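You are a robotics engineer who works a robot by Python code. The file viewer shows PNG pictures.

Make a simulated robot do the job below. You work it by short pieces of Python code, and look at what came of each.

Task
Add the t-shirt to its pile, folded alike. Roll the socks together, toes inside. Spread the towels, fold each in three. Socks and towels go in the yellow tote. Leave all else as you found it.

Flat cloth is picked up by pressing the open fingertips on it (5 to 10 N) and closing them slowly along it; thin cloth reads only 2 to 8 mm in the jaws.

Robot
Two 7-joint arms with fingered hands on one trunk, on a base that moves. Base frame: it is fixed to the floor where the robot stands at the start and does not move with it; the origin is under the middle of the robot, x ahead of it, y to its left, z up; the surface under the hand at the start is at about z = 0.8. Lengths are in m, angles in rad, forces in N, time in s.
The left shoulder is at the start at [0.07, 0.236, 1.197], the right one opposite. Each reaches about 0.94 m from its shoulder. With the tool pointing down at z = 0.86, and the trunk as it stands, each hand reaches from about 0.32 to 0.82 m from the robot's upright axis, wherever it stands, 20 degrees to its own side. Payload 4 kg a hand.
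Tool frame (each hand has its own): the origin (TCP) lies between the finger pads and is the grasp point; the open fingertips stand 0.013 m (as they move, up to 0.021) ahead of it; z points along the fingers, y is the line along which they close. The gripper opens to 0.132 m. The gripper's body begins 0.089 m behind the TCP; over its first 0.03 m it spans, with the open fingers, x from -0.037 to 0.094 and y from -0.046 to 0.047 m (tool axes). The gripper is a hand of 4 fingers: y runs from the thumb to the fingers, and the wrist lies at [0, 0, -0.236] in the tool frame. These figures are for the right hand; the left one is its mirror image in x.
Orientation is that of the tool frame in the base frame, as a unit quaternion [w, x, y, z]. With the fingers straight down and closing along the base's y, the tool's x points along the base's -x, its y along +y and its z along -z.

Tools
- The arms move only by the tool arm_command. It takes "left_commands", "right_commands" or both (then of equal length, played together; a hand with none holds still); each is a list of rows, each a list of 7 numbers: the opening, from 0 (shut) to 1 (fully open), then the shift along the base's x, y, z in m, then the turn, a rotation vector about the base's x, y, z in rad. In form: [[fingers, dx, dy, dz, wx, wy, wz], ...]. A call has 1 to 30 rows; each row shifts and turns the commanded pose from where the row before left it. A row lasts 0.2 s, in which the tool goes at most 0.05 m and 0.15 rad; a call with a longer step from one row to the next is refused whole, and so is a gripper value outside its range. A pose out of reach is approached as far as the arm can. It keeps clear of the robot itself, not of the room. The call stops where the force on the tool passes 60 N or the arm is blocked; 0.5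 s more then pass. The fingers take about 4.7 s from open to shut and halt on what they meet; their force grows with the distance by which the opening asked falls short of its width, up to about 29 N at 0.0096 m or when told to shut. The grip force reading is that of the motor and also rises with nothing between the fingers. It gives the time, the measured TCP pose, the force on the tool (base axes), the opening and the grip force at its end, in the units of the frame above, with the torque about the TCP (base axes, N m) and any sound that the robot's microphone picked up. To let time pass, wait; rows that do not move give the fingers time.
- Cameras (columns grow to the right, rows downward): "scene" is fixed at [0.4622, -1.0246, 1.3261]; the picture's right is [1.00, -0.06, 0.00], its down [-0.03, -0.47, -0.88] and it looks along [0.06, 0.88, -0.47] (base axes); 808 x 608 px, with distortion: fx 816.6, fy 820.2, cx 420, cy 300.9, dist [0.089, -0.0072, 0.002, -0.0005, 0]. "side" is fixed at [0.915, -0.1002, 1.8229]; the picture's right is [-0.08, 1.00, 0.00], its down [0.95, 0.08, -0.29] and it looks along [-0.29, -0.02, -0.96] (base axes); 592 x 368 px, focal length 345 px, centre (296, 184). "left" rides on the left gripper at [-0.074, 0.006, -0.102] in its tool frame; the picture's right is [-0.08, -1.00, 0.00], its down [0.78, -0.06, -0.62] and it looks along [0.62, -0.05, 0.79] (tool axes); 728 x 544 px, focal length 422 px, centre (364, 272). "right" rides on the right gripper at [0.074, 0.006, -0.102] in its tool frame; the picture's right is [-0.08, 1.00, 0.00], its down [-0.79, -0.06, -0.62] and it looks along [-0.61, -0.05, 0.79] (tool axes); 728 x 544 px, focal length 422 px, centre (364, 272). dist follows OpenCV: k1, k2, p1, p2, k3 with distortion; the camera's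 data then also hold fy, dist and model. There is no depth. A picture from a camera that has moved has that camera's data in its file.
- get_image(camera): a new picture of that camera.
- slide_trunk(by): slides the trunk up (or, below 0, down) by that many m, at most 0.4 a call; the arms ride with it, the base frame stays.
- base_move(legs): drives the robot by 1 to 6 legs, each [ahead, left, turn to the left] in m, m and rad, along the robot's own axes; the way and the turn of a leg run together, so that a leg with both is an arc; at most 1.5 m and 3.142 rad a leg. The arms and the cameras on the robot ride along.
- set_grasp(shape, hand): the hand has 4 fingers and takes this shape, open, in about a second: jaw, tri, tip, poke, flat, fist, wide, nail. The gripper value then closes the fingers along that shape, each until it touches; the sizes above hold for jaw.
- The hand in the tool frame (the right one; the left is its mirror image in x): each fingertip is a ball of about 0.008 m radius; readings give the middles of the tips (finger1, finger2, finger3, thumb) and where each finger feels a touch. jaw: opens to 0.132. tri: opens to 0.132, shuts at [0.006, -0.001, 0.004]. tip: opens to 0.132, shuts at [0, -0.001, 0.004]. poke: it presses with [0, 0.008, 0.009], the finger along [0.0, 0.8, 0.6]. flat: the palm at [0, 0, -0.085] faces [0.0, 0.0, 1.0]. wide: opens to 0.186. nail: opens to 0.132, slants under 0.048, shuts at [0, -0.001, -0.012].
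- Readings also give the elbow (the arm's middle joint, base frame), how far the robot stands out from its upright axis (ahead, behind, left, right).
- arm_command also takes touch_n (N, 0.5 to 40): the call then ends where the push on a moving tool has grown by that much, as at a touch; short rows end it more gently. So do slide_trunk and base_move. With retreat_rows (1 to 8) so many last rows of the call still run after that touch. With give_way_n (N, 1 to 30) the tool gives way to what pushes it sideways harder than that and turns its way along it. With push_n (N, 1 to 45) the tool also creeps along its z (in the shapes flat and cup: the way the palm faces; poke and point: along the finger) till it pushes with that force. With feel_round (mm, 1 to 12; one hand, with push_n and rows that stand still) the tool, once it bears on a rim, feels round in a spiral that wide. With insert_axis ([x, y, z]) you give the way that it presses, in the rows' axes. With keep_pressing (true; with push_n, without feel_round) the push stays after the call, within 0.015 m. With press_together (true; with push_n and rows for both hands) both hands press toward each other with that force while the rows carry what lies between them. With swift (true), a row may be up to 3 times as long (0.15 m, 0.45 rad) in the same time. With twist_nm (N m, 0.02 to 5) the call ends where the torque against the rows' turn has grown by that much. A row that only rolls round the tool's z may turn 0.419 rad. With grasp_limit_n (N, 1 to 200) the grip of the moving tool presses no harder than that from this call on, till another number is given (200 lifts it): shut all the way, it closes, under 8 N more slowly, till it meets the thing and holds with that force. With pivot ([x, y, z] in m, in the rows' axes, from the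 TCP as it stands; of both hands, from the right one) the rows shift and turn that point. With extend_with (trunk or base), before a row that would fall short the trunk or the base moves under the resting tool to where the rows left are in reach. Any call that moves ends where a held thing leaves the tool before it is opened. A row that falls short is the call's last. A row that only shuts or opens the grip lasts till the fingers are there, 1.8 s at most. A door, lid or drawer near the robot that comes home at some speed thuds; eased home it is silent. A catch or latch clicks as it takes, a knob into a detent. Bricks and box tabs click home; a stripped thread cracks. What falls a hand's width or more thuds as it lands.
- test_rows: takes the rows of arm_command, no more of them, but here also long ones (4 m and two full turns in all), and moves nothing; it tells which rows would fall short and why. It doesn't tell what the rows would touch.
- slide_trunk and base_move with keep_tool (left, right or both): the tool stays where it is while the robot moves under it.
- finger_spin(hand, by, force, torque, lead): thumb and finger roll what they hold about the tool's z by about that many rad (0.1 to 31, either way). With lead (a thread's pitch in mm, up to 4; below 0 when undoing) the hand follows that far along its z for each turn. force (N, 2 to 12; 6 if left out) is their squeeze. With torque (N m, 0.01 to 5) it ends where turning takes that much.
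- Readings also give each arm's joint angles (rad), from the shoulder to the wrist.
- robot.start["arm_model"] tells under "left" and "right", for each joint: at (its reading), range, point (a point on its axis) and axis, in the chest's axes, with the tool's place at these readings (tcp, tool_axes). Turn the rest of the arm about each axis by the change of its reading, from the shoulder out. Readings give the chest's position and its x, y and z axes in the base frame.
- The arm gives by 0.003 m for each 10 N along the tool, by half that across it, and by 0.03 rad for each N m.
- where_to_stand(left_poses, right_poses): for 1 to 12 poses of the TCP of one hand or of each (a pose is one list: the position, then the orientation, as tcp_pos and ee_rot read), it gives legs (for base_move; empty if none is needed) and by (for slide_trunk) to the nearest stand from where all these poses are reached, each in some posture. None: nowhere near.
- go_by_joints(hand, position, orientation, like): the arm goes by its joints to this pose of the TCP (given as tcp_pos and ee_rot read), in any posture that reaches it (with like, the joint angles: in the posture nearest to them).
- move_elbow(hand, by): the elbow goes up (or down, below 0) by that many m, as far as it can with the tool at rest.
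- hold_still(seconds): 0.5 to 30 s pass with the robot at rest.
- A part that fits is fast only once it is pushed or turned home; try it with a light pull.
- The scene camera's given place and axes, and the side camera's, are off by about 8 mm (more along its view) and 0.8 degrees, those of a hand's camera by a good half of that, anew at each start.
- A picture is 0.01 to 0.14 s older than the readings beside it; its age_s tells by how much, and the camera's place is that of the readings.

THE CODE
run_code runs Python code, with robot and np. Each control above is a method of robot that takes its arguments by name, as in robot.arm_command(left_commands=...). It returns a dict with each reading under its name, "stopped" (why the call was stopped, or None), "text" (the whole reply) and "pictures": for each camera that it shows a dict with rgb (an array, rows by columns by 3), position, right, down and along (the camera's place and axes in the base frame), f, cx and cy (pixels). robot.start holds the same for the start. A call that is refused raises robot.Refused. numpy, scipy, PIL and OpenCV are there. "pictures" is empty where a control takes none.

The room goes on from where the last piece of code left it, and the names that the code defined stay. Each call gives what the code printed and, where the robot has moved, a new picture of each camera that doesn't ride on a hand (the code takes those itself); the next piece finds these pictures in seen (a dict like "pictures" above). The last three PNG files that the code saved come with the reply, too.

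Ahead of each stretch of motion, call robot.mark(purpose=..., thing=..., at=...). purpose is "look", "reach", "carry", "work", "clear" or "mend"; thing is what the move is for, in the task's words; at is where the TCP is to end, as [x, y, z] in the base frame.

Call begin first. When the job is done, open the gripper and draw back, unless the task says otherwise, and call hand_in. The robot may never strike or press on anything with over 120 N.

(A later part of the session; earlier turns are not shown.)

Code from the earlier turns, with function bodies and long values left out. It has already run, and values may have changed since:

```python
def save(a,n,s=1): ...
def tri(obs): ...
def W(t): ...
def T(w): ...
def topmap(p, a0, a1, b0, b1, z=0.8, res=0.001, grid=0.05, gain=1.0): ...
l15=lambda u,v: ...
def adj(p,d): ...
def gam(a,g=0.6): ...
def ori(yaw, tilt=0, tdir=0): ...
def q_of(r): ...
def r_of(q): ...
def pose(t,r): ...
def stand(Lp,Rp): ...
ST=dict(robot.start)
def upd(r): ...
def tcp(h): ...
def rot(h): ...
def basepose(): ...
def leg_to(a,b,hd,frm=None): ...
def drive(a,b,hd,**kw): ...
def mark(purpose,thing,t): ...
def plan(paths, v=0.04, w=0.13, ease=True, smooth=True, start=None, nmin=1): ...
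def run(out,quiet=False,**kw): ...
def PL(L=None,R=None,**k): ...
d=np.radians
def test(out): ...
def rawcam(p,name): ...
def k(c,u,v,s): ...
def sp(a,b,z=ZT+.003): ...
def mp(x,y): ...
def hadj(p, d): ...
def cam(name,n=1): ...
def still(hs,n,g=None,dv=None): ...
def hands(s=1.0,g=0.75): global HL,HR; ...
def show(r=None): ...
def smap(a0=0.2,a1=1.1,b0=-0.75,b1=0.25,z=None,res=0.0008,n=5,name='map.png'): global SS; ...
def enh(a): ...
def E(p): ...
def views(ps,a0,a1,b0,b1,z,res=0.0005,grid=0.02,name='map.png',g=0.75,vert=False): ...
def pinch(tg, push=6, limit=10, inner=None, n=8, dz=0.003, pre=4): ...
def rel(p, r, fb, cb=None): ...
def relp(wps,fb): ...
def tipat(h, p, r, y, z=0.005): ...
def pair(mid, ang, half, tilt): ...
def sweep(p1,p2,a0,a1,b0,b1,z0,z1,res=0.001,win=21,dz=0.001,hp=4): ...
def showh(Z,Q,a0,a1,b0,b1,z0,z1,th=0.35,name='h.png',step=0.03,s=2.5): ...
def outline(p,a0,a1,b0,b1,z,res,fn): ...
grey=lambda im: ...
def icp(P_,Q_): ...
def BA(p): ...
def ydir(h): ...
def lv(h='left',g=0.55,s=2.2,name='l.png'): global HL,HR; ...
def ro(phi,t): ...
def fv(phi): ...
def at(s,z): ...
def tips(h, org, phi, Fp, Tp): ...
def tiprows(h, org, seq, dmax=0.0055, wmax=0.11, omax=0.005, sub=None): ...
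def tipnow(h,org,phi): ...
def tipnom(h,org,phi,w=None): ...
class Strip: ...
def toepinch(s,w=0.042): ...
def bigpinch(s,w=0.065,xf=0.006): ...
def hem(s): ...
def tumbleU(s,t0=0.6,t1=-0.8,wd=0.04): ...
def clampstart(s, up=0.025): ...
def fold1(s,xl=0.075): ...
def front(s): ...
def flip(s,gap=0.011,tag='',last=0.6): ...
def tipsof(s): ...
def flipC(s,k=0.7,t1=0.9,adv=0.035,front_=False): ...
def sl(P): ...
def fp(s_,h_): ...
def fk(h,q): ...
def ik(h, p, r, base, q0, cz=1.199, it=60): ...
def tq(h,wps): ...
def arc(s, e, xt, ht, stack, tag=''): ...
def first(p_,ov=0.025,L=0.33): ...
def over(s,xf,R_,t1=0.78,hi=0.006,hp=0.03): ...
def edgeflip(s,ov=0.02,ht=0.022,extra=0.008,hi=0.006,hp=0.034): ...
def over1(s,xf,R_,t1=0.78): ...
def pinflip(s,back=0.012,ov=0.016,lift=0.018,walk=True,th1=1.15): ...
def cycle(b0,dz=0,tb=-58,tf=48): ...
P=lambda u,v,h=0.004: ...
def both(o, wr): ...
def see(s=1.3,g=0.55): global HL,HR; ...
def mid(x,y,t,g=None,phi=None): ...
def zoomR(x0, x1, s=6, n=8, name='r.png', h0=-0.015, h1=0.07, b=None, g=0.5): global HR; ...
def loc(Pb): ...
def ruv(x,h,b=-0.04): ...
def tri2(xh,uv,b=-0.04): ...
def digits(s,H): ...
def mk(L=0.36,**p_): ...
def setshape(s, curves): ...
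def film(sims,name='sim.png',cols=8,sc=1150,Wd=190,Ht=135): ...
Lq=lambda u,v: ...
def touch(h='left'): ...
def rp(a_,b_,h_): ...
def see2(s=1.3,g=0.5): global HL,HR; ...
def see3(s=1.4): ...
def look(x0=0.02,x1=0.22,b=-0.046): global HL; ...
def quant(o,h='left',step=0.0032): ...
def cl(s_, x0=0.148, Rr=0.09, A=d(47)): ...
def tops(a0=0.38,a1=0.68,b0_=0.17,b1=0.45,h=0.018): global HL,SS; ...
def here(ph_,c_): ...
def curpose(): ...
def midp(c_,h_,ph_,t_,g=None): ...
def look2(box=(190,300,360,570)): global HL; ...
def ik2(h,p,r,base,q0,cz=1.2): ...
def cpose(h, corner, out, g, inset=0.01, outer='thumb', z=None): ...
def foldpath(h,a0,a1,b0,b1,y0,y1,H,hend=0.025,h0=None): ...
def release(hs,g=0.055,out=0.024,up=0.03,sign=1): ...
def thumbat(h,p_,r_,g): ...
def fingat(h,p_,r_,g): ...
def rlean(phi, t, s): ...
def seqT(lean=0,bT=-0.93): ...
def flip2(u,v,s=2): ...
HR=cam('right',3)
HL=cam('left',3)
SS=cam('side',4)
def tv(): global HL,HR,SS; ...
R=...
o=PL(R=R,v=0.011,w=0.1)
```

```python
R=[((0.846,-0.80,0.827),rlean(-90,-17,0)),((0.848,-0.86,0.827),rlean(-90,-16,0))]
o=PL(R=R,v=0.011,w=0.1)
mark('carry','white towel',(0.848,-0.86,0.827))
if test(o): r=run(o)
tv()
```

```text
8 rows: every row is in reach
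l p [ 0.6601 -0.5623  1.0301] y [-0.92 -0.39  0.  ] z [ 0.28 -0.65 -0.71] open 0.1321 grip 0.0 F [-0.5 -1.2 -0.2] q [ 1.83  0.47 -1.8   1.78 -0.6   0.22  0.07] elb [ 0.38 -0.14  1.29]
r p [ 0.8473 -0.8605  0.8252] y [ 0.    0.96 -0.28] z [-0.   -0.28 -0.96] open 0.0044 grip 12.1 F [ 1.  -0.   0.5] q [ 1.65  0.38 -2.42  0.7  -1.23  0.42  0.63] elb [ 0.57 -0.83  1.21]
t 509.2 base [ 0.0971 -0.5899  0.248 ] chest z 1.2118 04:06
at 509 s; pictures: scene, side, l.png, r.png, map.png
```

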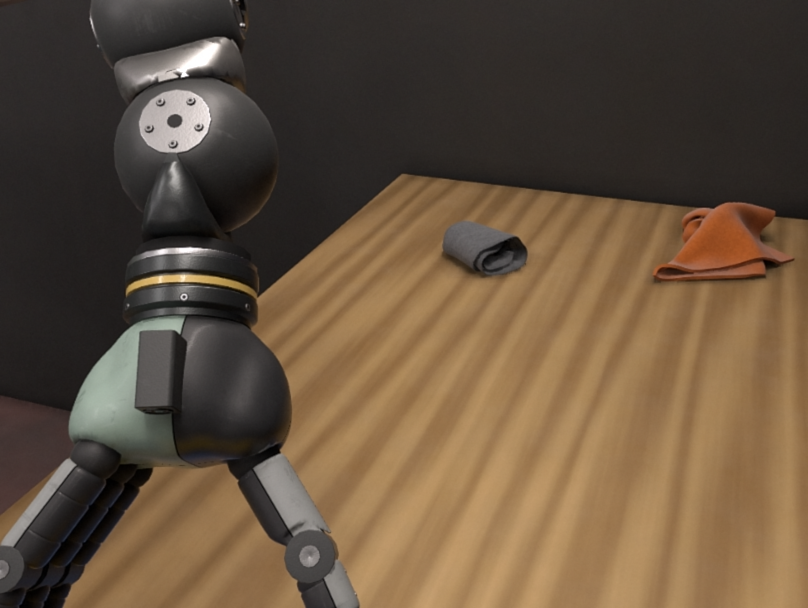

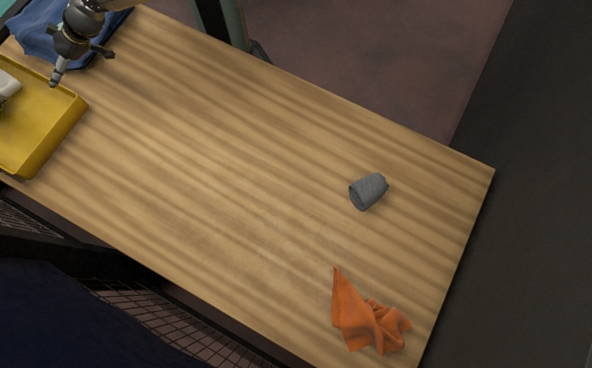

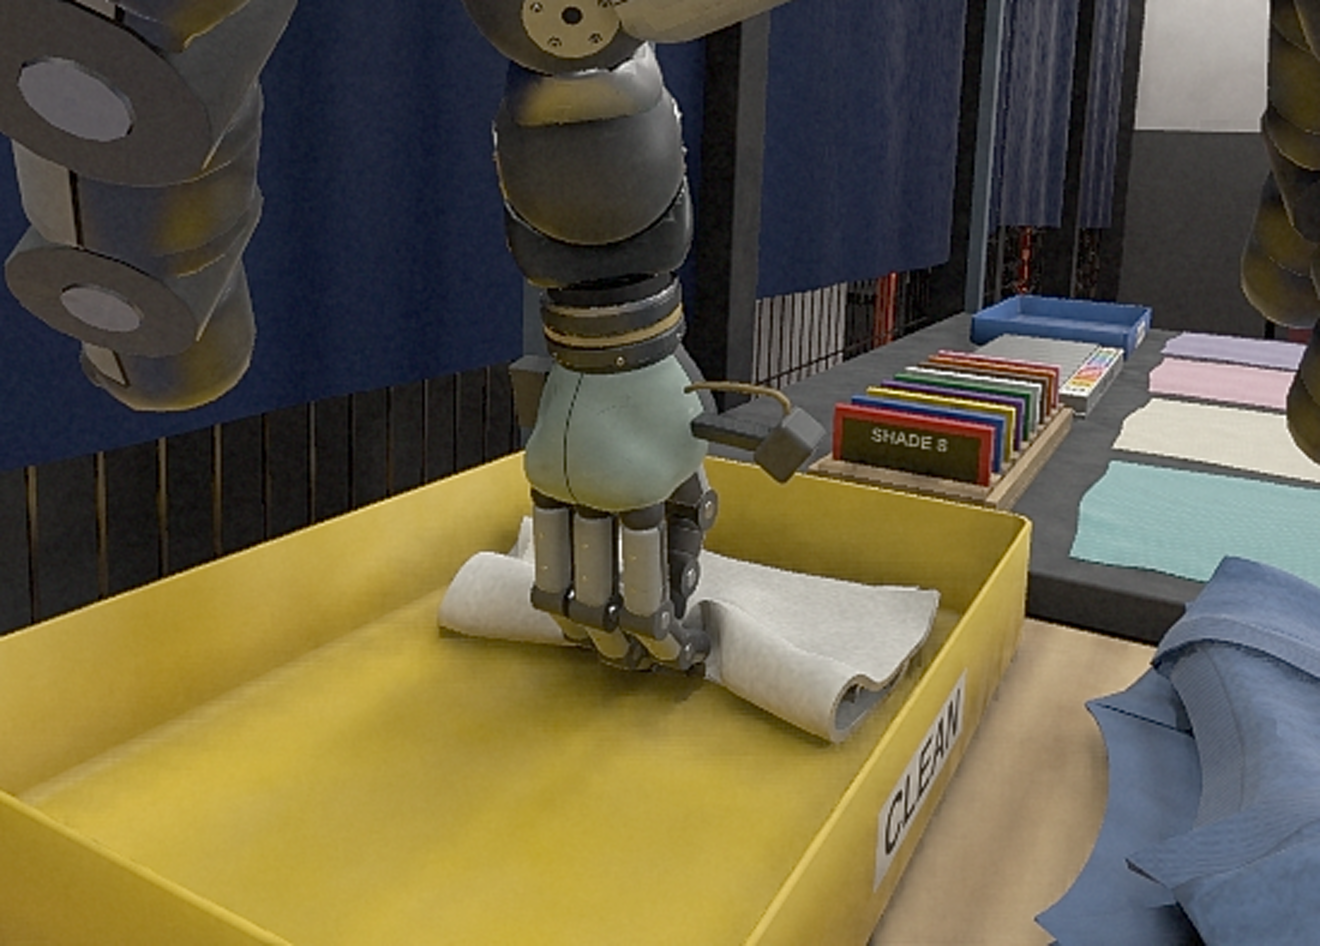

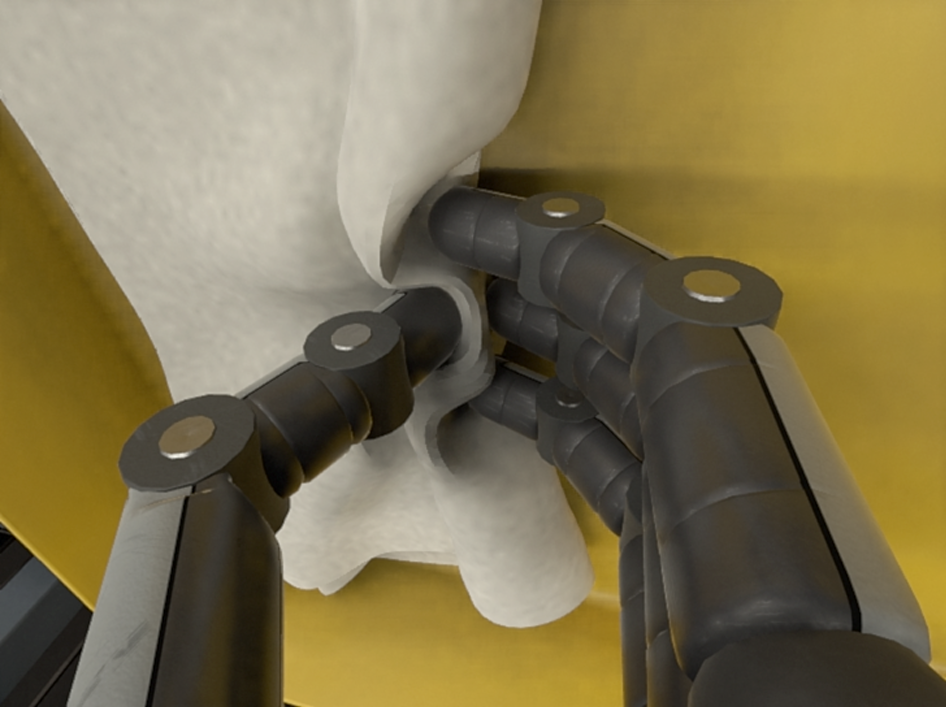

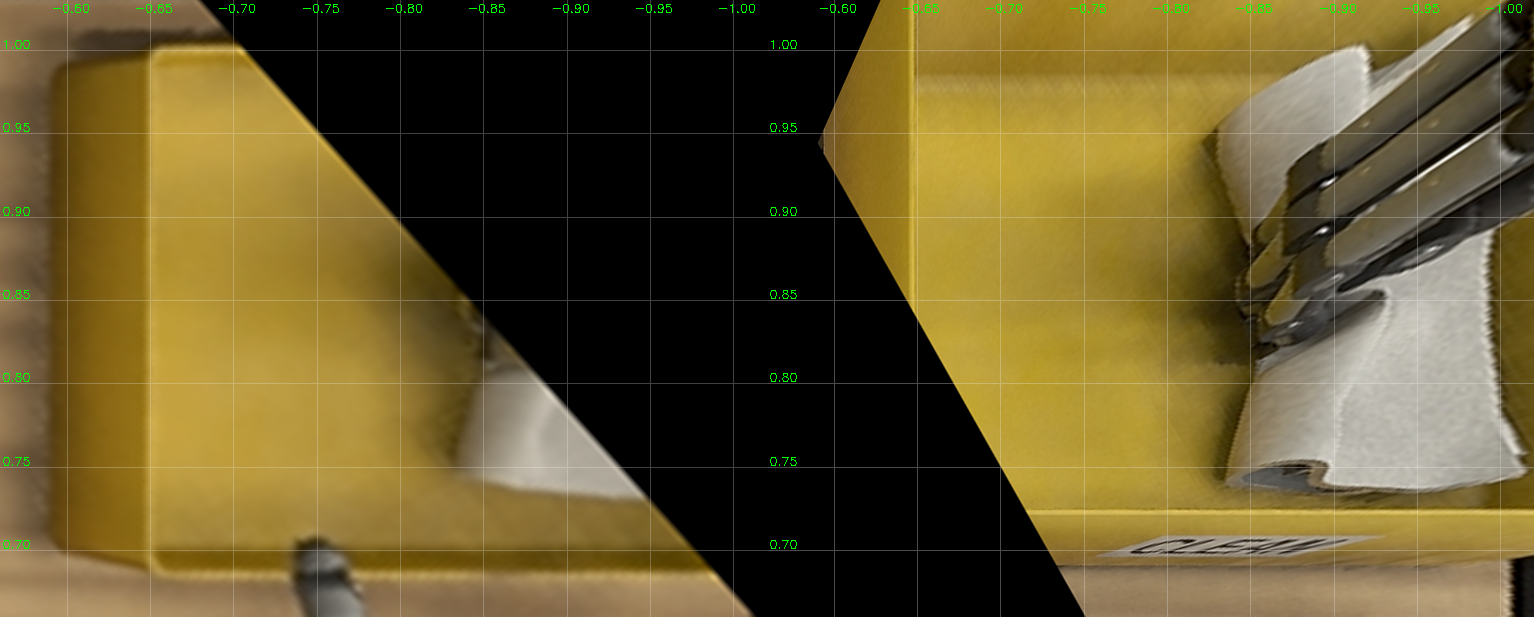

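```python
o=release(['right'],g=0.05,out=0.03,up=0.012,sign=1)
mark('clear','white towel',(0.79,-0.86,0.98))
run(o,quiet=True)
R=[(tcp('right')+[-0.003,0.006,0.04],None,0.07),((0.79,-0.86,0.98),rlean(-90,-5,0),0.11)]
o=PL(R=R,v=0.022)
if test(o): run(o)
tv()
save(np.hstack([gam(topmap(HR,0.68,1.02,-1.02,-0.76,z=0.818,res=0.0004,grid=0.02),0.9),gam(topmap(HL,0.68,1.02,-1.02,-0.76,z=0.818,res=0.0004,grid=0.02),0.8)]),'map.png')
```

```text
9 rows: every row is in reach
l p [ 0.6607 -0.5623  1.03  ] y [-0.92 -0.39  0.  ] z [ 0.28 -0.65 -0.7 ] open 0.1321 grip 0.0 F [-0.7 -1.4  0.1] q [ 1.83  0.47 -1.8   1.78 -0.6   0.23  0.06] elb [ 0.38 -0.14  1.29]
r p [ 0.789  -0.8606  0.9797] y [ 0.    1.   -0.08] z [-0.   -0.08 -1.  ] open 0.1087 grip 0.1 F [ 0.9 -0.  -0.7] q [ 2.08  0.71 -2.29  1.25 -1.4   0.41  0.68] elb [ 0.52 -0.94  1.33]
t 513.4 base [ 0.0971 -0.5899  0.248 ] chest z 1.2114 04:06
at 513 s; pictures: scene, side, l.png, r.png, map.png
```

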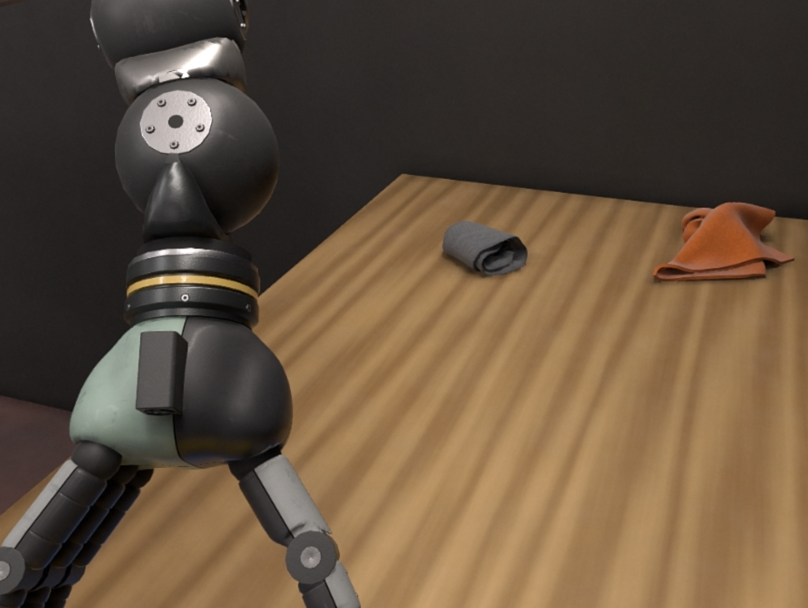

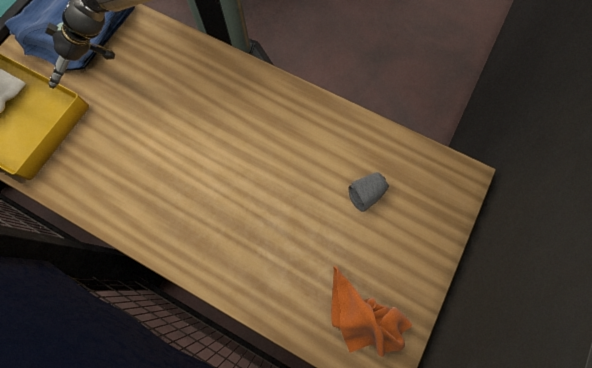

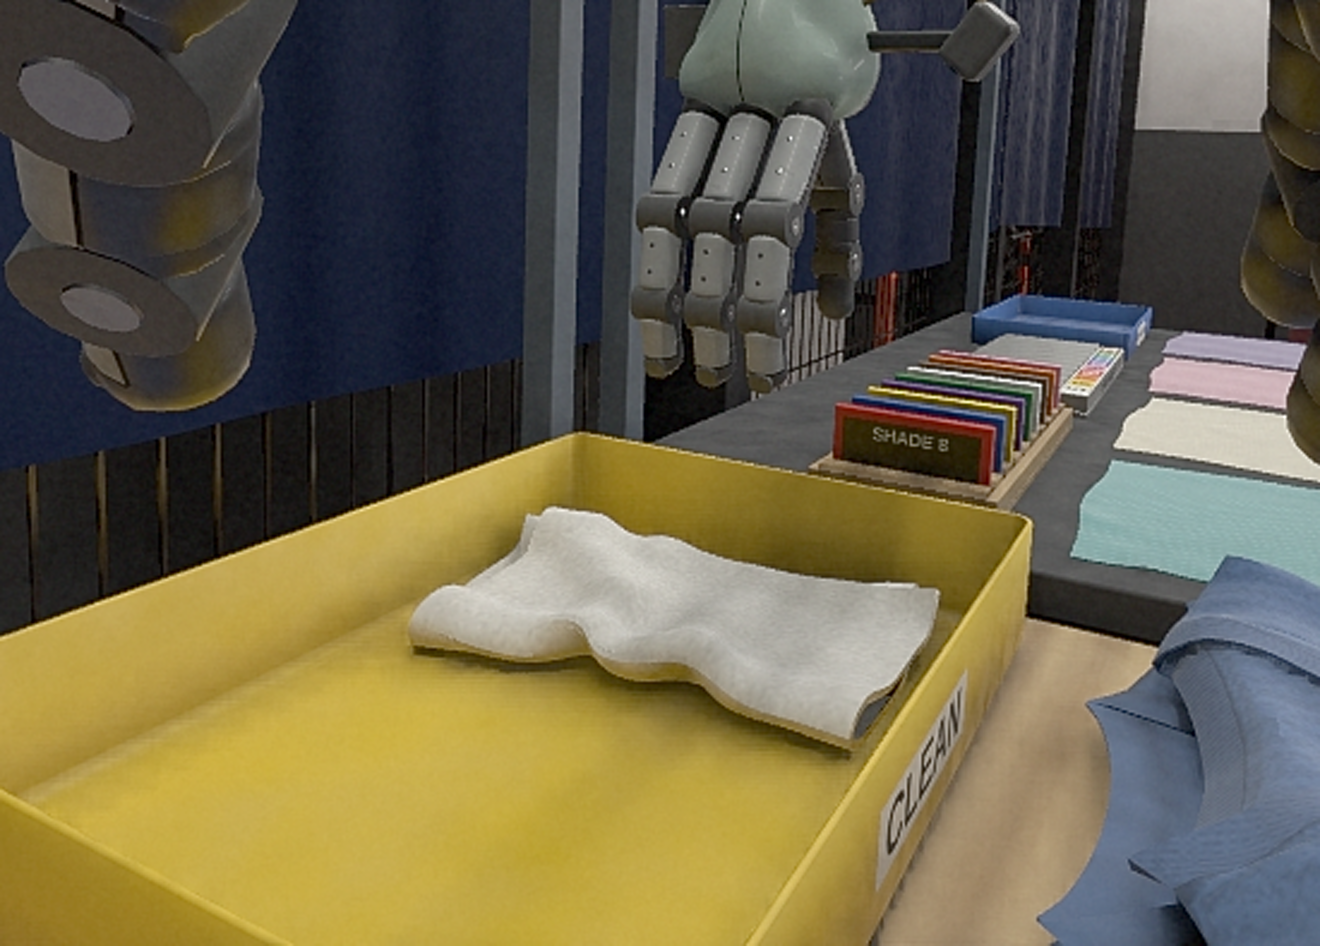

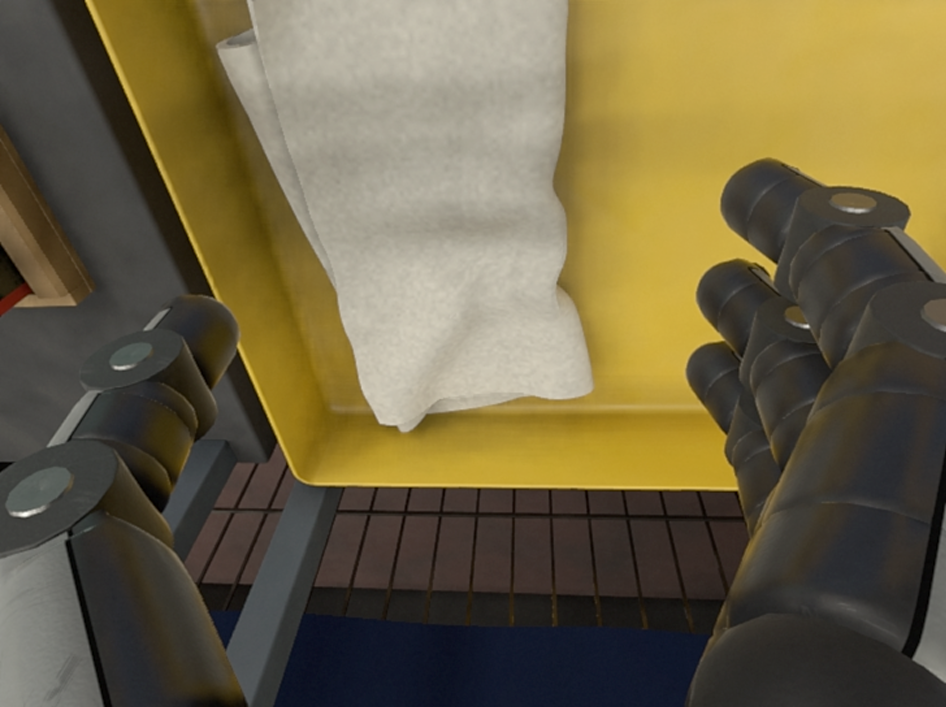

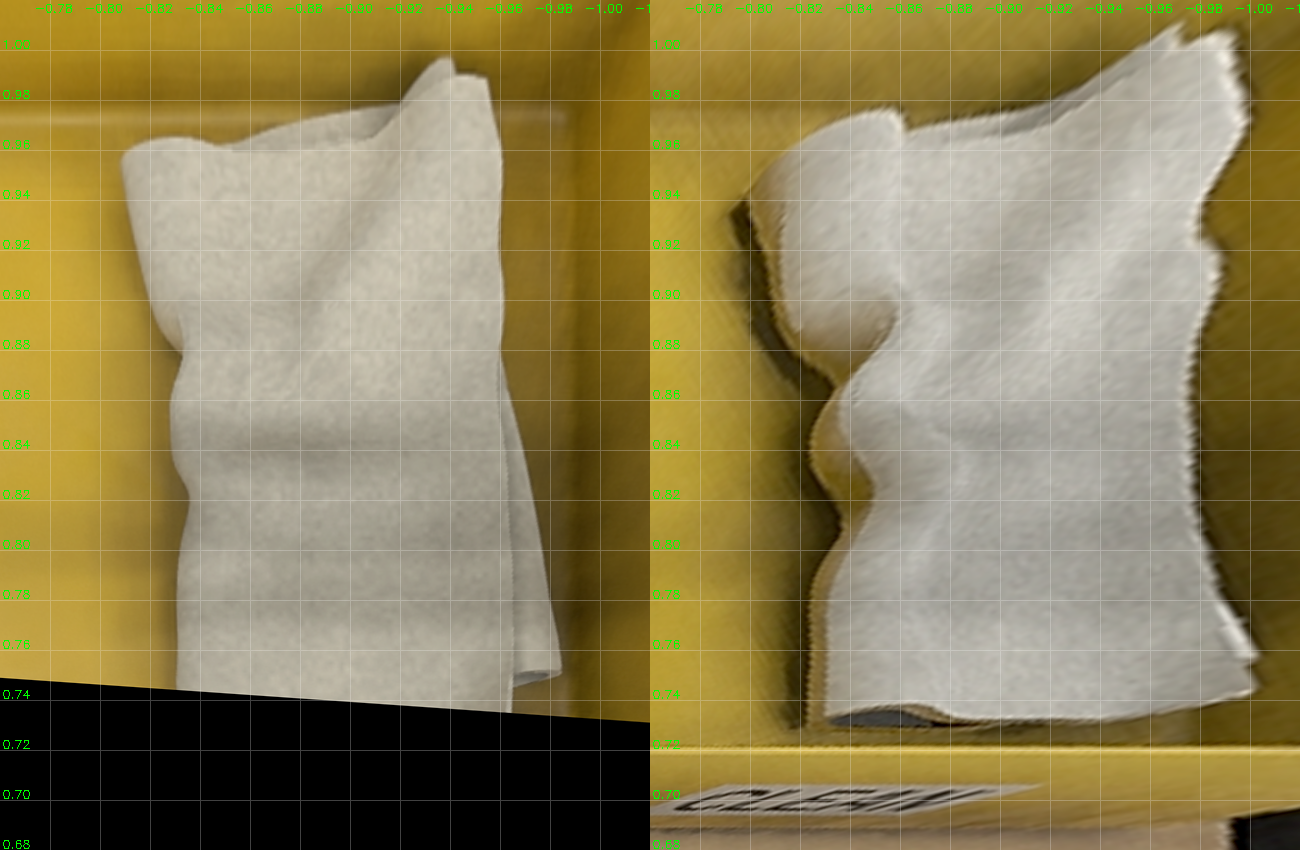

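```python
HR=cam('right',6);HL=cam('left',8)
def lf(u,v): return 727.5-(u/2.4+50),543.5-(v/2.4+150)
for a_,b_ in (((407,430),(530,515)),((382,424),(548,508)),((592,385),(410,630)),((218,45),(918,586))):
    X,e=tri([(HR,a_[0]/1.3,a_[1]/1.3),(HL,)+lf(*b_)]);print(T(X),e)
save(gam(HL['rgb'][::-1,::-1][340:480,205:455],0.8),'l.png',6);save(gam(HR['rgb'][0:360,130:490],0.9),'r.png',3)
```

```text
[ 0.9763 -0.9291  0.8365] [array([0.1, 0.2]), array([-0.1, -0.1])]
[ 0.9738 -0.9453  0.8356] [array([0.5, 2. ]), array([-0.8, -0.8])]
[ 0.9538 -0.8088  0.8179] [array([0.1, 0.3]), array([-0.1, -0.1])]
[ 0.7495 -0.9783  0.8272] [array([-0.1, -0.3]), array([ 0.1, -0. ])]
at 513 s; pictures: l.png, r.png
```

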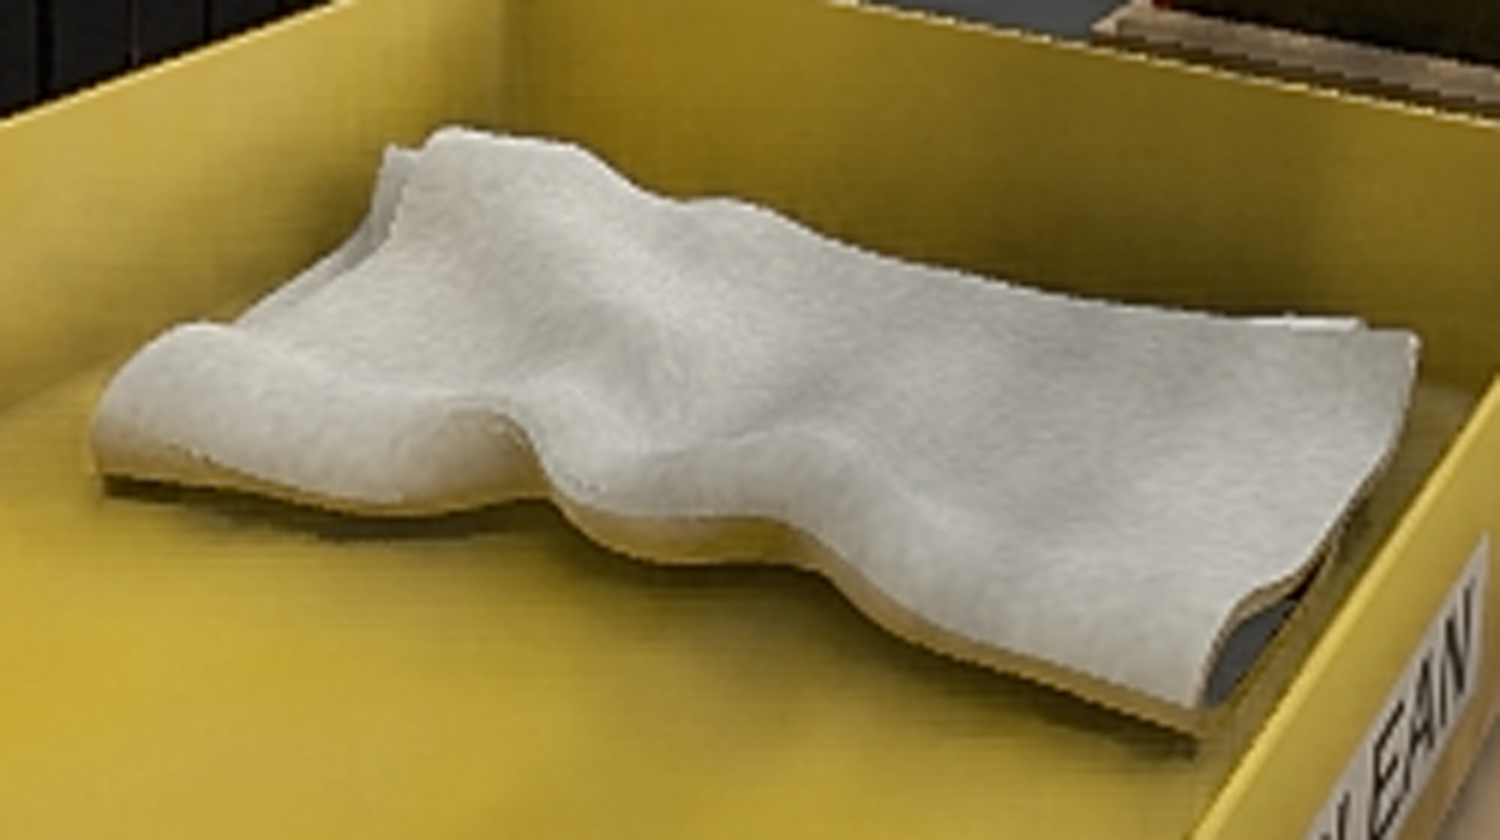

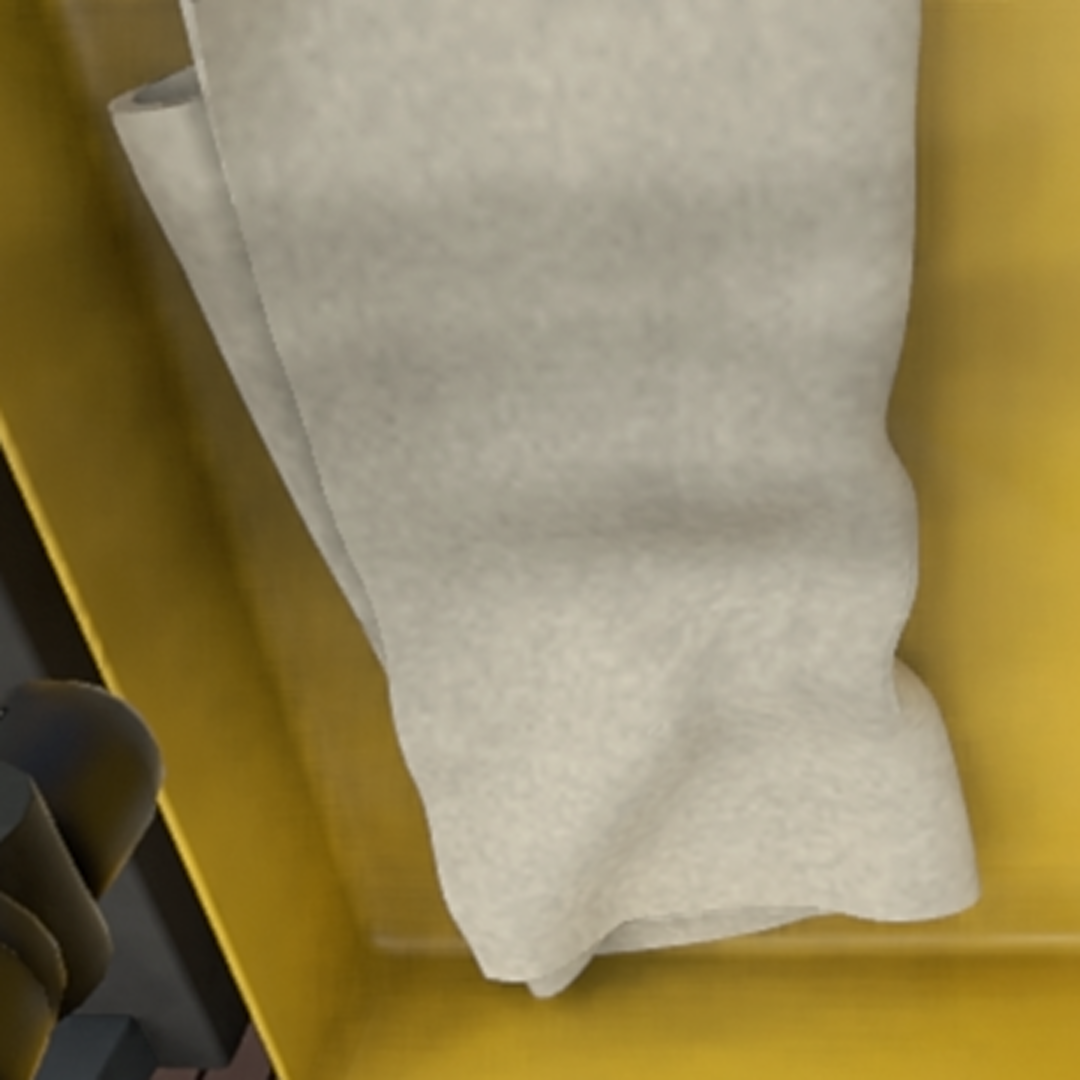

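```python
p0=np.array([0.79,-0.905,0.836]);r0=ori(d(90))
o=PL(R=[((0.79,-0.895,0.89),r0,0.05),(p0,r0,0.05)],v=0.014)
mark('mend','white towel',(0.765,-0.907,0.828))
if test(o):
    run(o,quiet=True)
    run(still(['right'],4),push_n=3.5)
    p_=tcp('right')
    o=PL(R=[(p_+[-0.025,-0.002,0],r0)],v=0.006)
    run(o,push_n=3.5)
HR=cam('right',4);HL=cam('left',6)
save(gam(HL['rgb'][::-1,::-1][340:480,205:455],0.8),'l.png',6);save(gam(HR['rgb'],0.9),'r.png',1.5)
```

```text
12 rows: every row is in reach
l p [ 0.6603 -0.5625  1.0301] y [-0.92 -0.39  0.  ] z [ 0.28 -0.65 -0.71] open 0.1321 grip 0.0 F [-0.5 -1.2  0.1] q [ 1.83  0.47 -1.8   1.78 -0.6   0.22  0.06] elb [ 0.38 -0.14  1.29]
r p [ 0.7901 -0.9051  0.8302] y [-0.  1. -0.] z [-0.01 -0.   -1.  ] open 0.0510 grip 0.0 F [ 0.7 -0.3  0. ] q [ 1.79  0.83 -2.27  1.17 -1.13  0.34  0.62] elb [ 0.53 -0.97  1.25]
t 517.9 base [ 0.0971 -0.5899  0.248 ] chest z 1.2114 04:08
l p [ 0.6602 -0.5624  1.0302] y [-0.92 -0.39  0.  ] z [ 0.28 -0.65 -0.71] open 0.1321 grip 0.0 F [-0.6 -1.4  0.1] q [ 1.83  0.47 -1.8   1.78 -0.6   0.22  0.06] elb [ 0.38 -0.14  1.29]
r p [ 0.7658 -0.9061  0.8252] y [0. 1. 0.] z [ 0.  0. -1.] open 0.0499 grip 0.1 F [ 1.9 -0.   2. ] q [ 1.81  0.91 -2.25  1.31 -1.12  0.26  0.66] elb [ 0.51 -1.    1.25]
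t 519.4 base [ 0.0971 -0.5899  0.248 ] chest z 1.2114 04:08
at 519 s; pictures: scene, side, l.png, r.png
```

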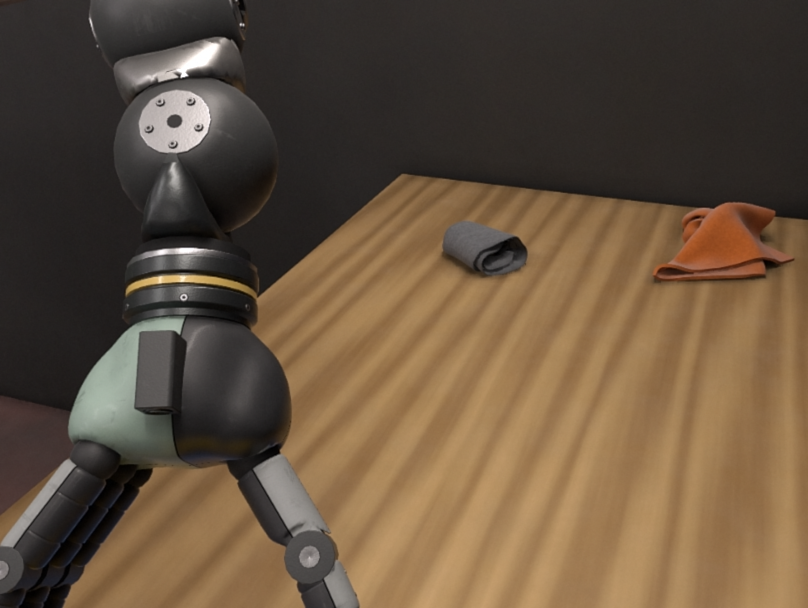

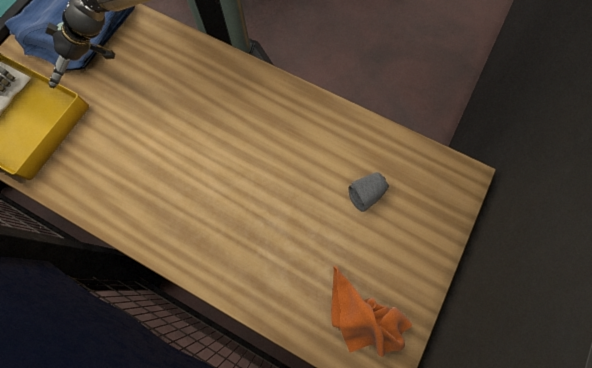

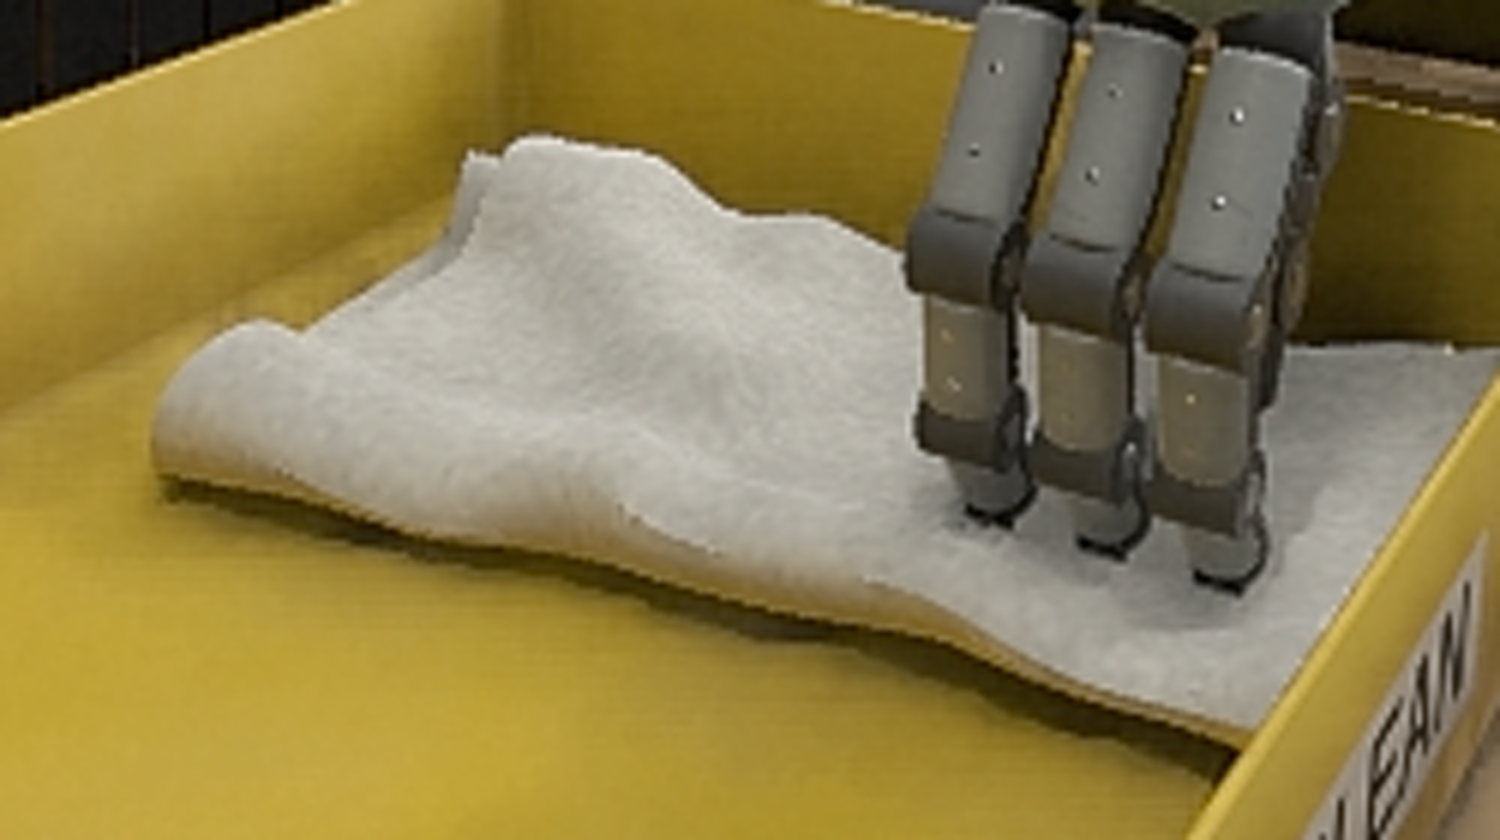

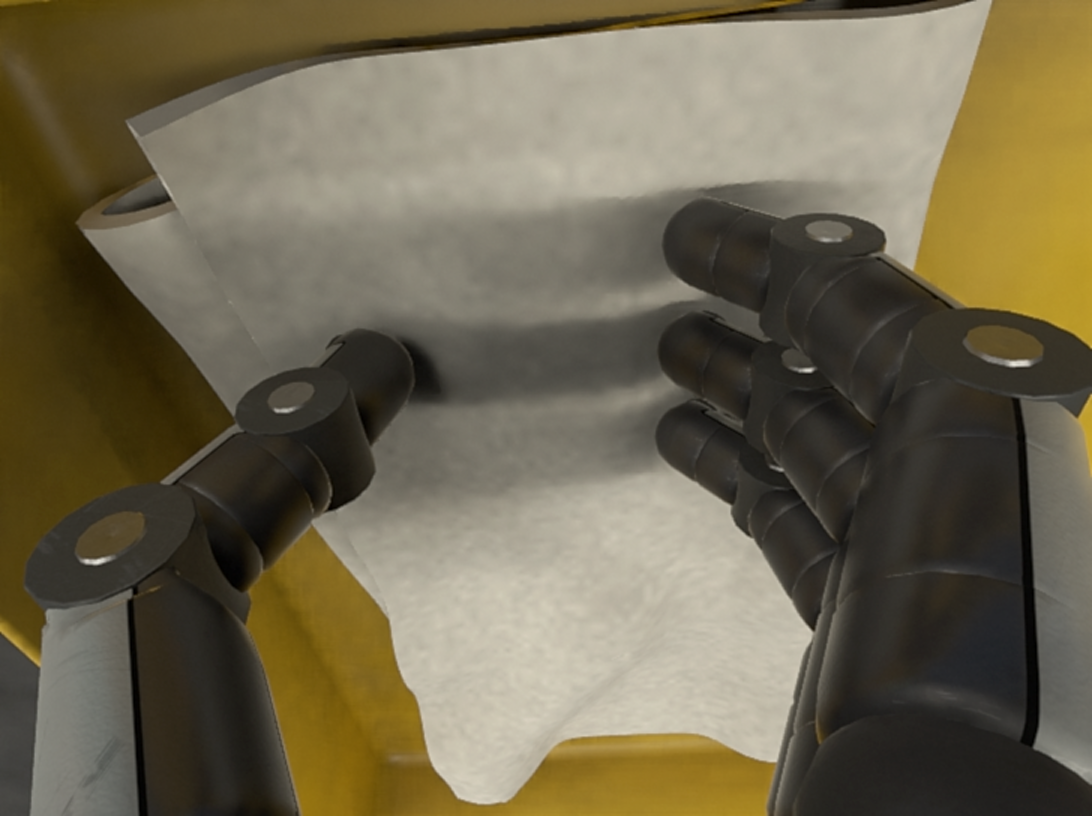

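```python
print(ST['text'])
save(gam(topmap(HR,0.69,0.85,-1.01,-0.80,z=0.818,res=0.0002,grid=0.02),0.8),'map.png')
```

```text
clock: 519.4
left_tcp_pos: [0.3758, -0.7816, 1.0302]
left_ee_rot: [-0.274, -0.648, 0.658, -0.269]
left_ft_force: [-1.1, -1.0, 0.1]
left_ft_torque: [0.16, -0.12, 0.07]
left_opening: 0.1321
left_finger_force: 0.0
left_shape: jaw
left_fingertips: [[-0.0229, 0.0743, 0.0048], [0.0001, 0.0742, 0.0048], [0.0232, 0.0734, 0.0054], [-0.0003, -0.0753, 0.0036]]
left_joint angles: [1.834, 0.468, -1.805, 1.778, -0.602, 0.225, 0.065]
left_elbow: [0.2902, -0.285, 1.2891]
right_tcp_pos: [0.3332, -1.1386, 0.8252]
right_ee_rot: [0.002, 0.207, 0.978, 0.001]
right_ft_force: [1.7, -0.8, 2.0]
right_ft_torque: [0.11, 0.09, -0.03]
right_opening: 0.0499
right_finger_force: 0.1
right_shape: jaw
right_fingertips: [[0.0223, 0.0333, 0.0049], [0.0, 0.0329, 0.0053], [-0.0228, 0.0327, 0.0052], [0.0004, -0.0353, 0.0037]]
right_joint angles: [1.81, 0.913, -2.248, 1.312, -1.122, 0.26, 0.661]
right_elbow: [0.062, -1.1189, 1.247]
right joints allow a turn about the tool's z of: [2.443, -3.665]
trunk travel left (down, up): [-0.692, 0.248]
robot x, y, heading: [-0.1501, -0.5787, -0.169]
stands out: [0.64, 0.29, 0.43, 0.58]
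chest position: [-0.1463, -0.5826, 1.2114]
chest axes: [[0.9859, -0.1673, -0.0038], [0.1673, 0.9859, 0.0011], [0.0035, -0.0017, 1.0]]
at 519 s; pictures: map.png
```

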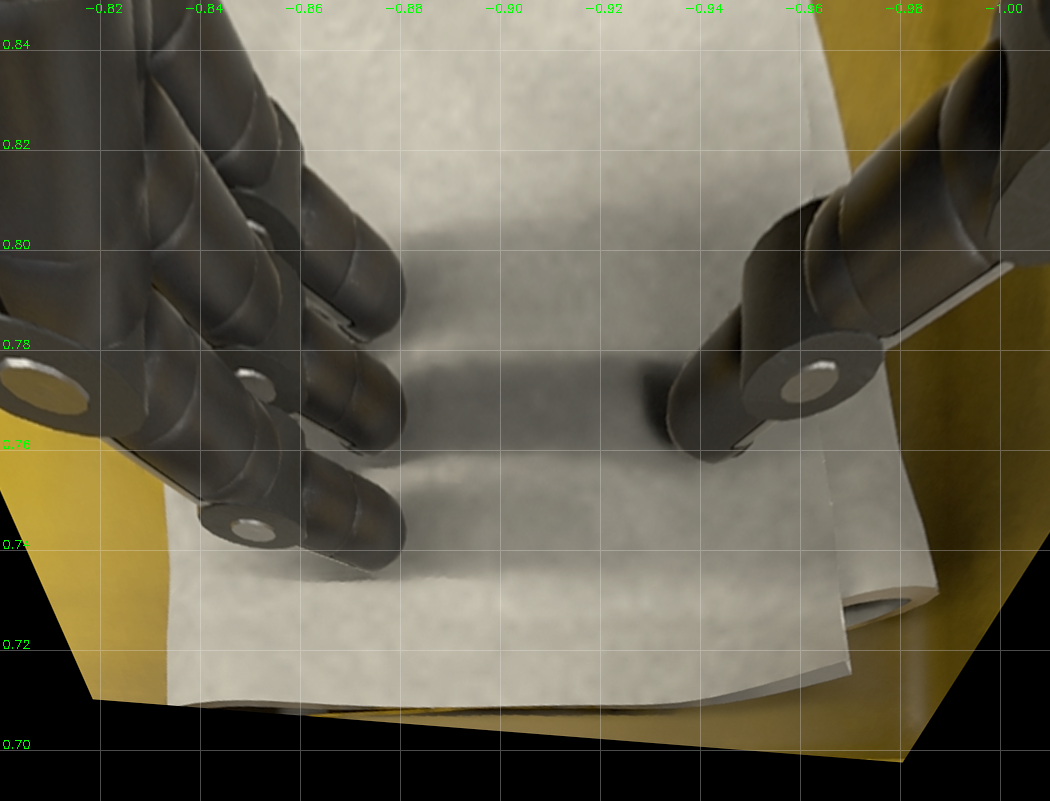

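```python
R=[(tcp('right')+[0.004,0,0.06],None,0.09),((0.78,-0.96,0.955),ori(d(120)),0.12),((0.79,-1.065,0.96),ori(d(165)),0.13)]
o=PL(R=R,v=0.025)
mark('look','white towel',R[-1][0])
if test(o): run(o)
HR=cam('right',6);HL=cam('left',6)
save(gam(HL['rgb'][::-1,::-1][340:480,205:455],0.8),'l.png',6);save(gam(HR['rgb'][::-1,::-1][150:480,100:600],0.65),'r.png',3)
```

```text
14 rows: every row is in reach
l p [ 0.6603 -0.5625  1.0302] y [-0.92 -0.39  0.  ] z [ 0.28 -0.65 -0.7 ] open 0.1321 grip 0.0 F [-0.6 -1.3 -0.1] q [ 1.83  0.47 -1.8   1.78 -0.6   0.22  0.06] elb [ 0.38 -0.14  1.29]
r p [ 0.7887 -1.0652  0.9585] y [-0.97  0.26  0.  ] z [-0.  0. -1.] open 0.1305 grip 0.1 F [ 0.4 -0.  -0.4] q [ 2.07  0.88 -2.56  0.86 -1.31  0.62 -1.15] elb [ 0.5 -1.   1.3]
t 523.3 base [ 0.0971 -0.5899  0.248 ] chest z 1.2118 04:09
at 523 s; pictures: scene, side, l.png, r.png
```

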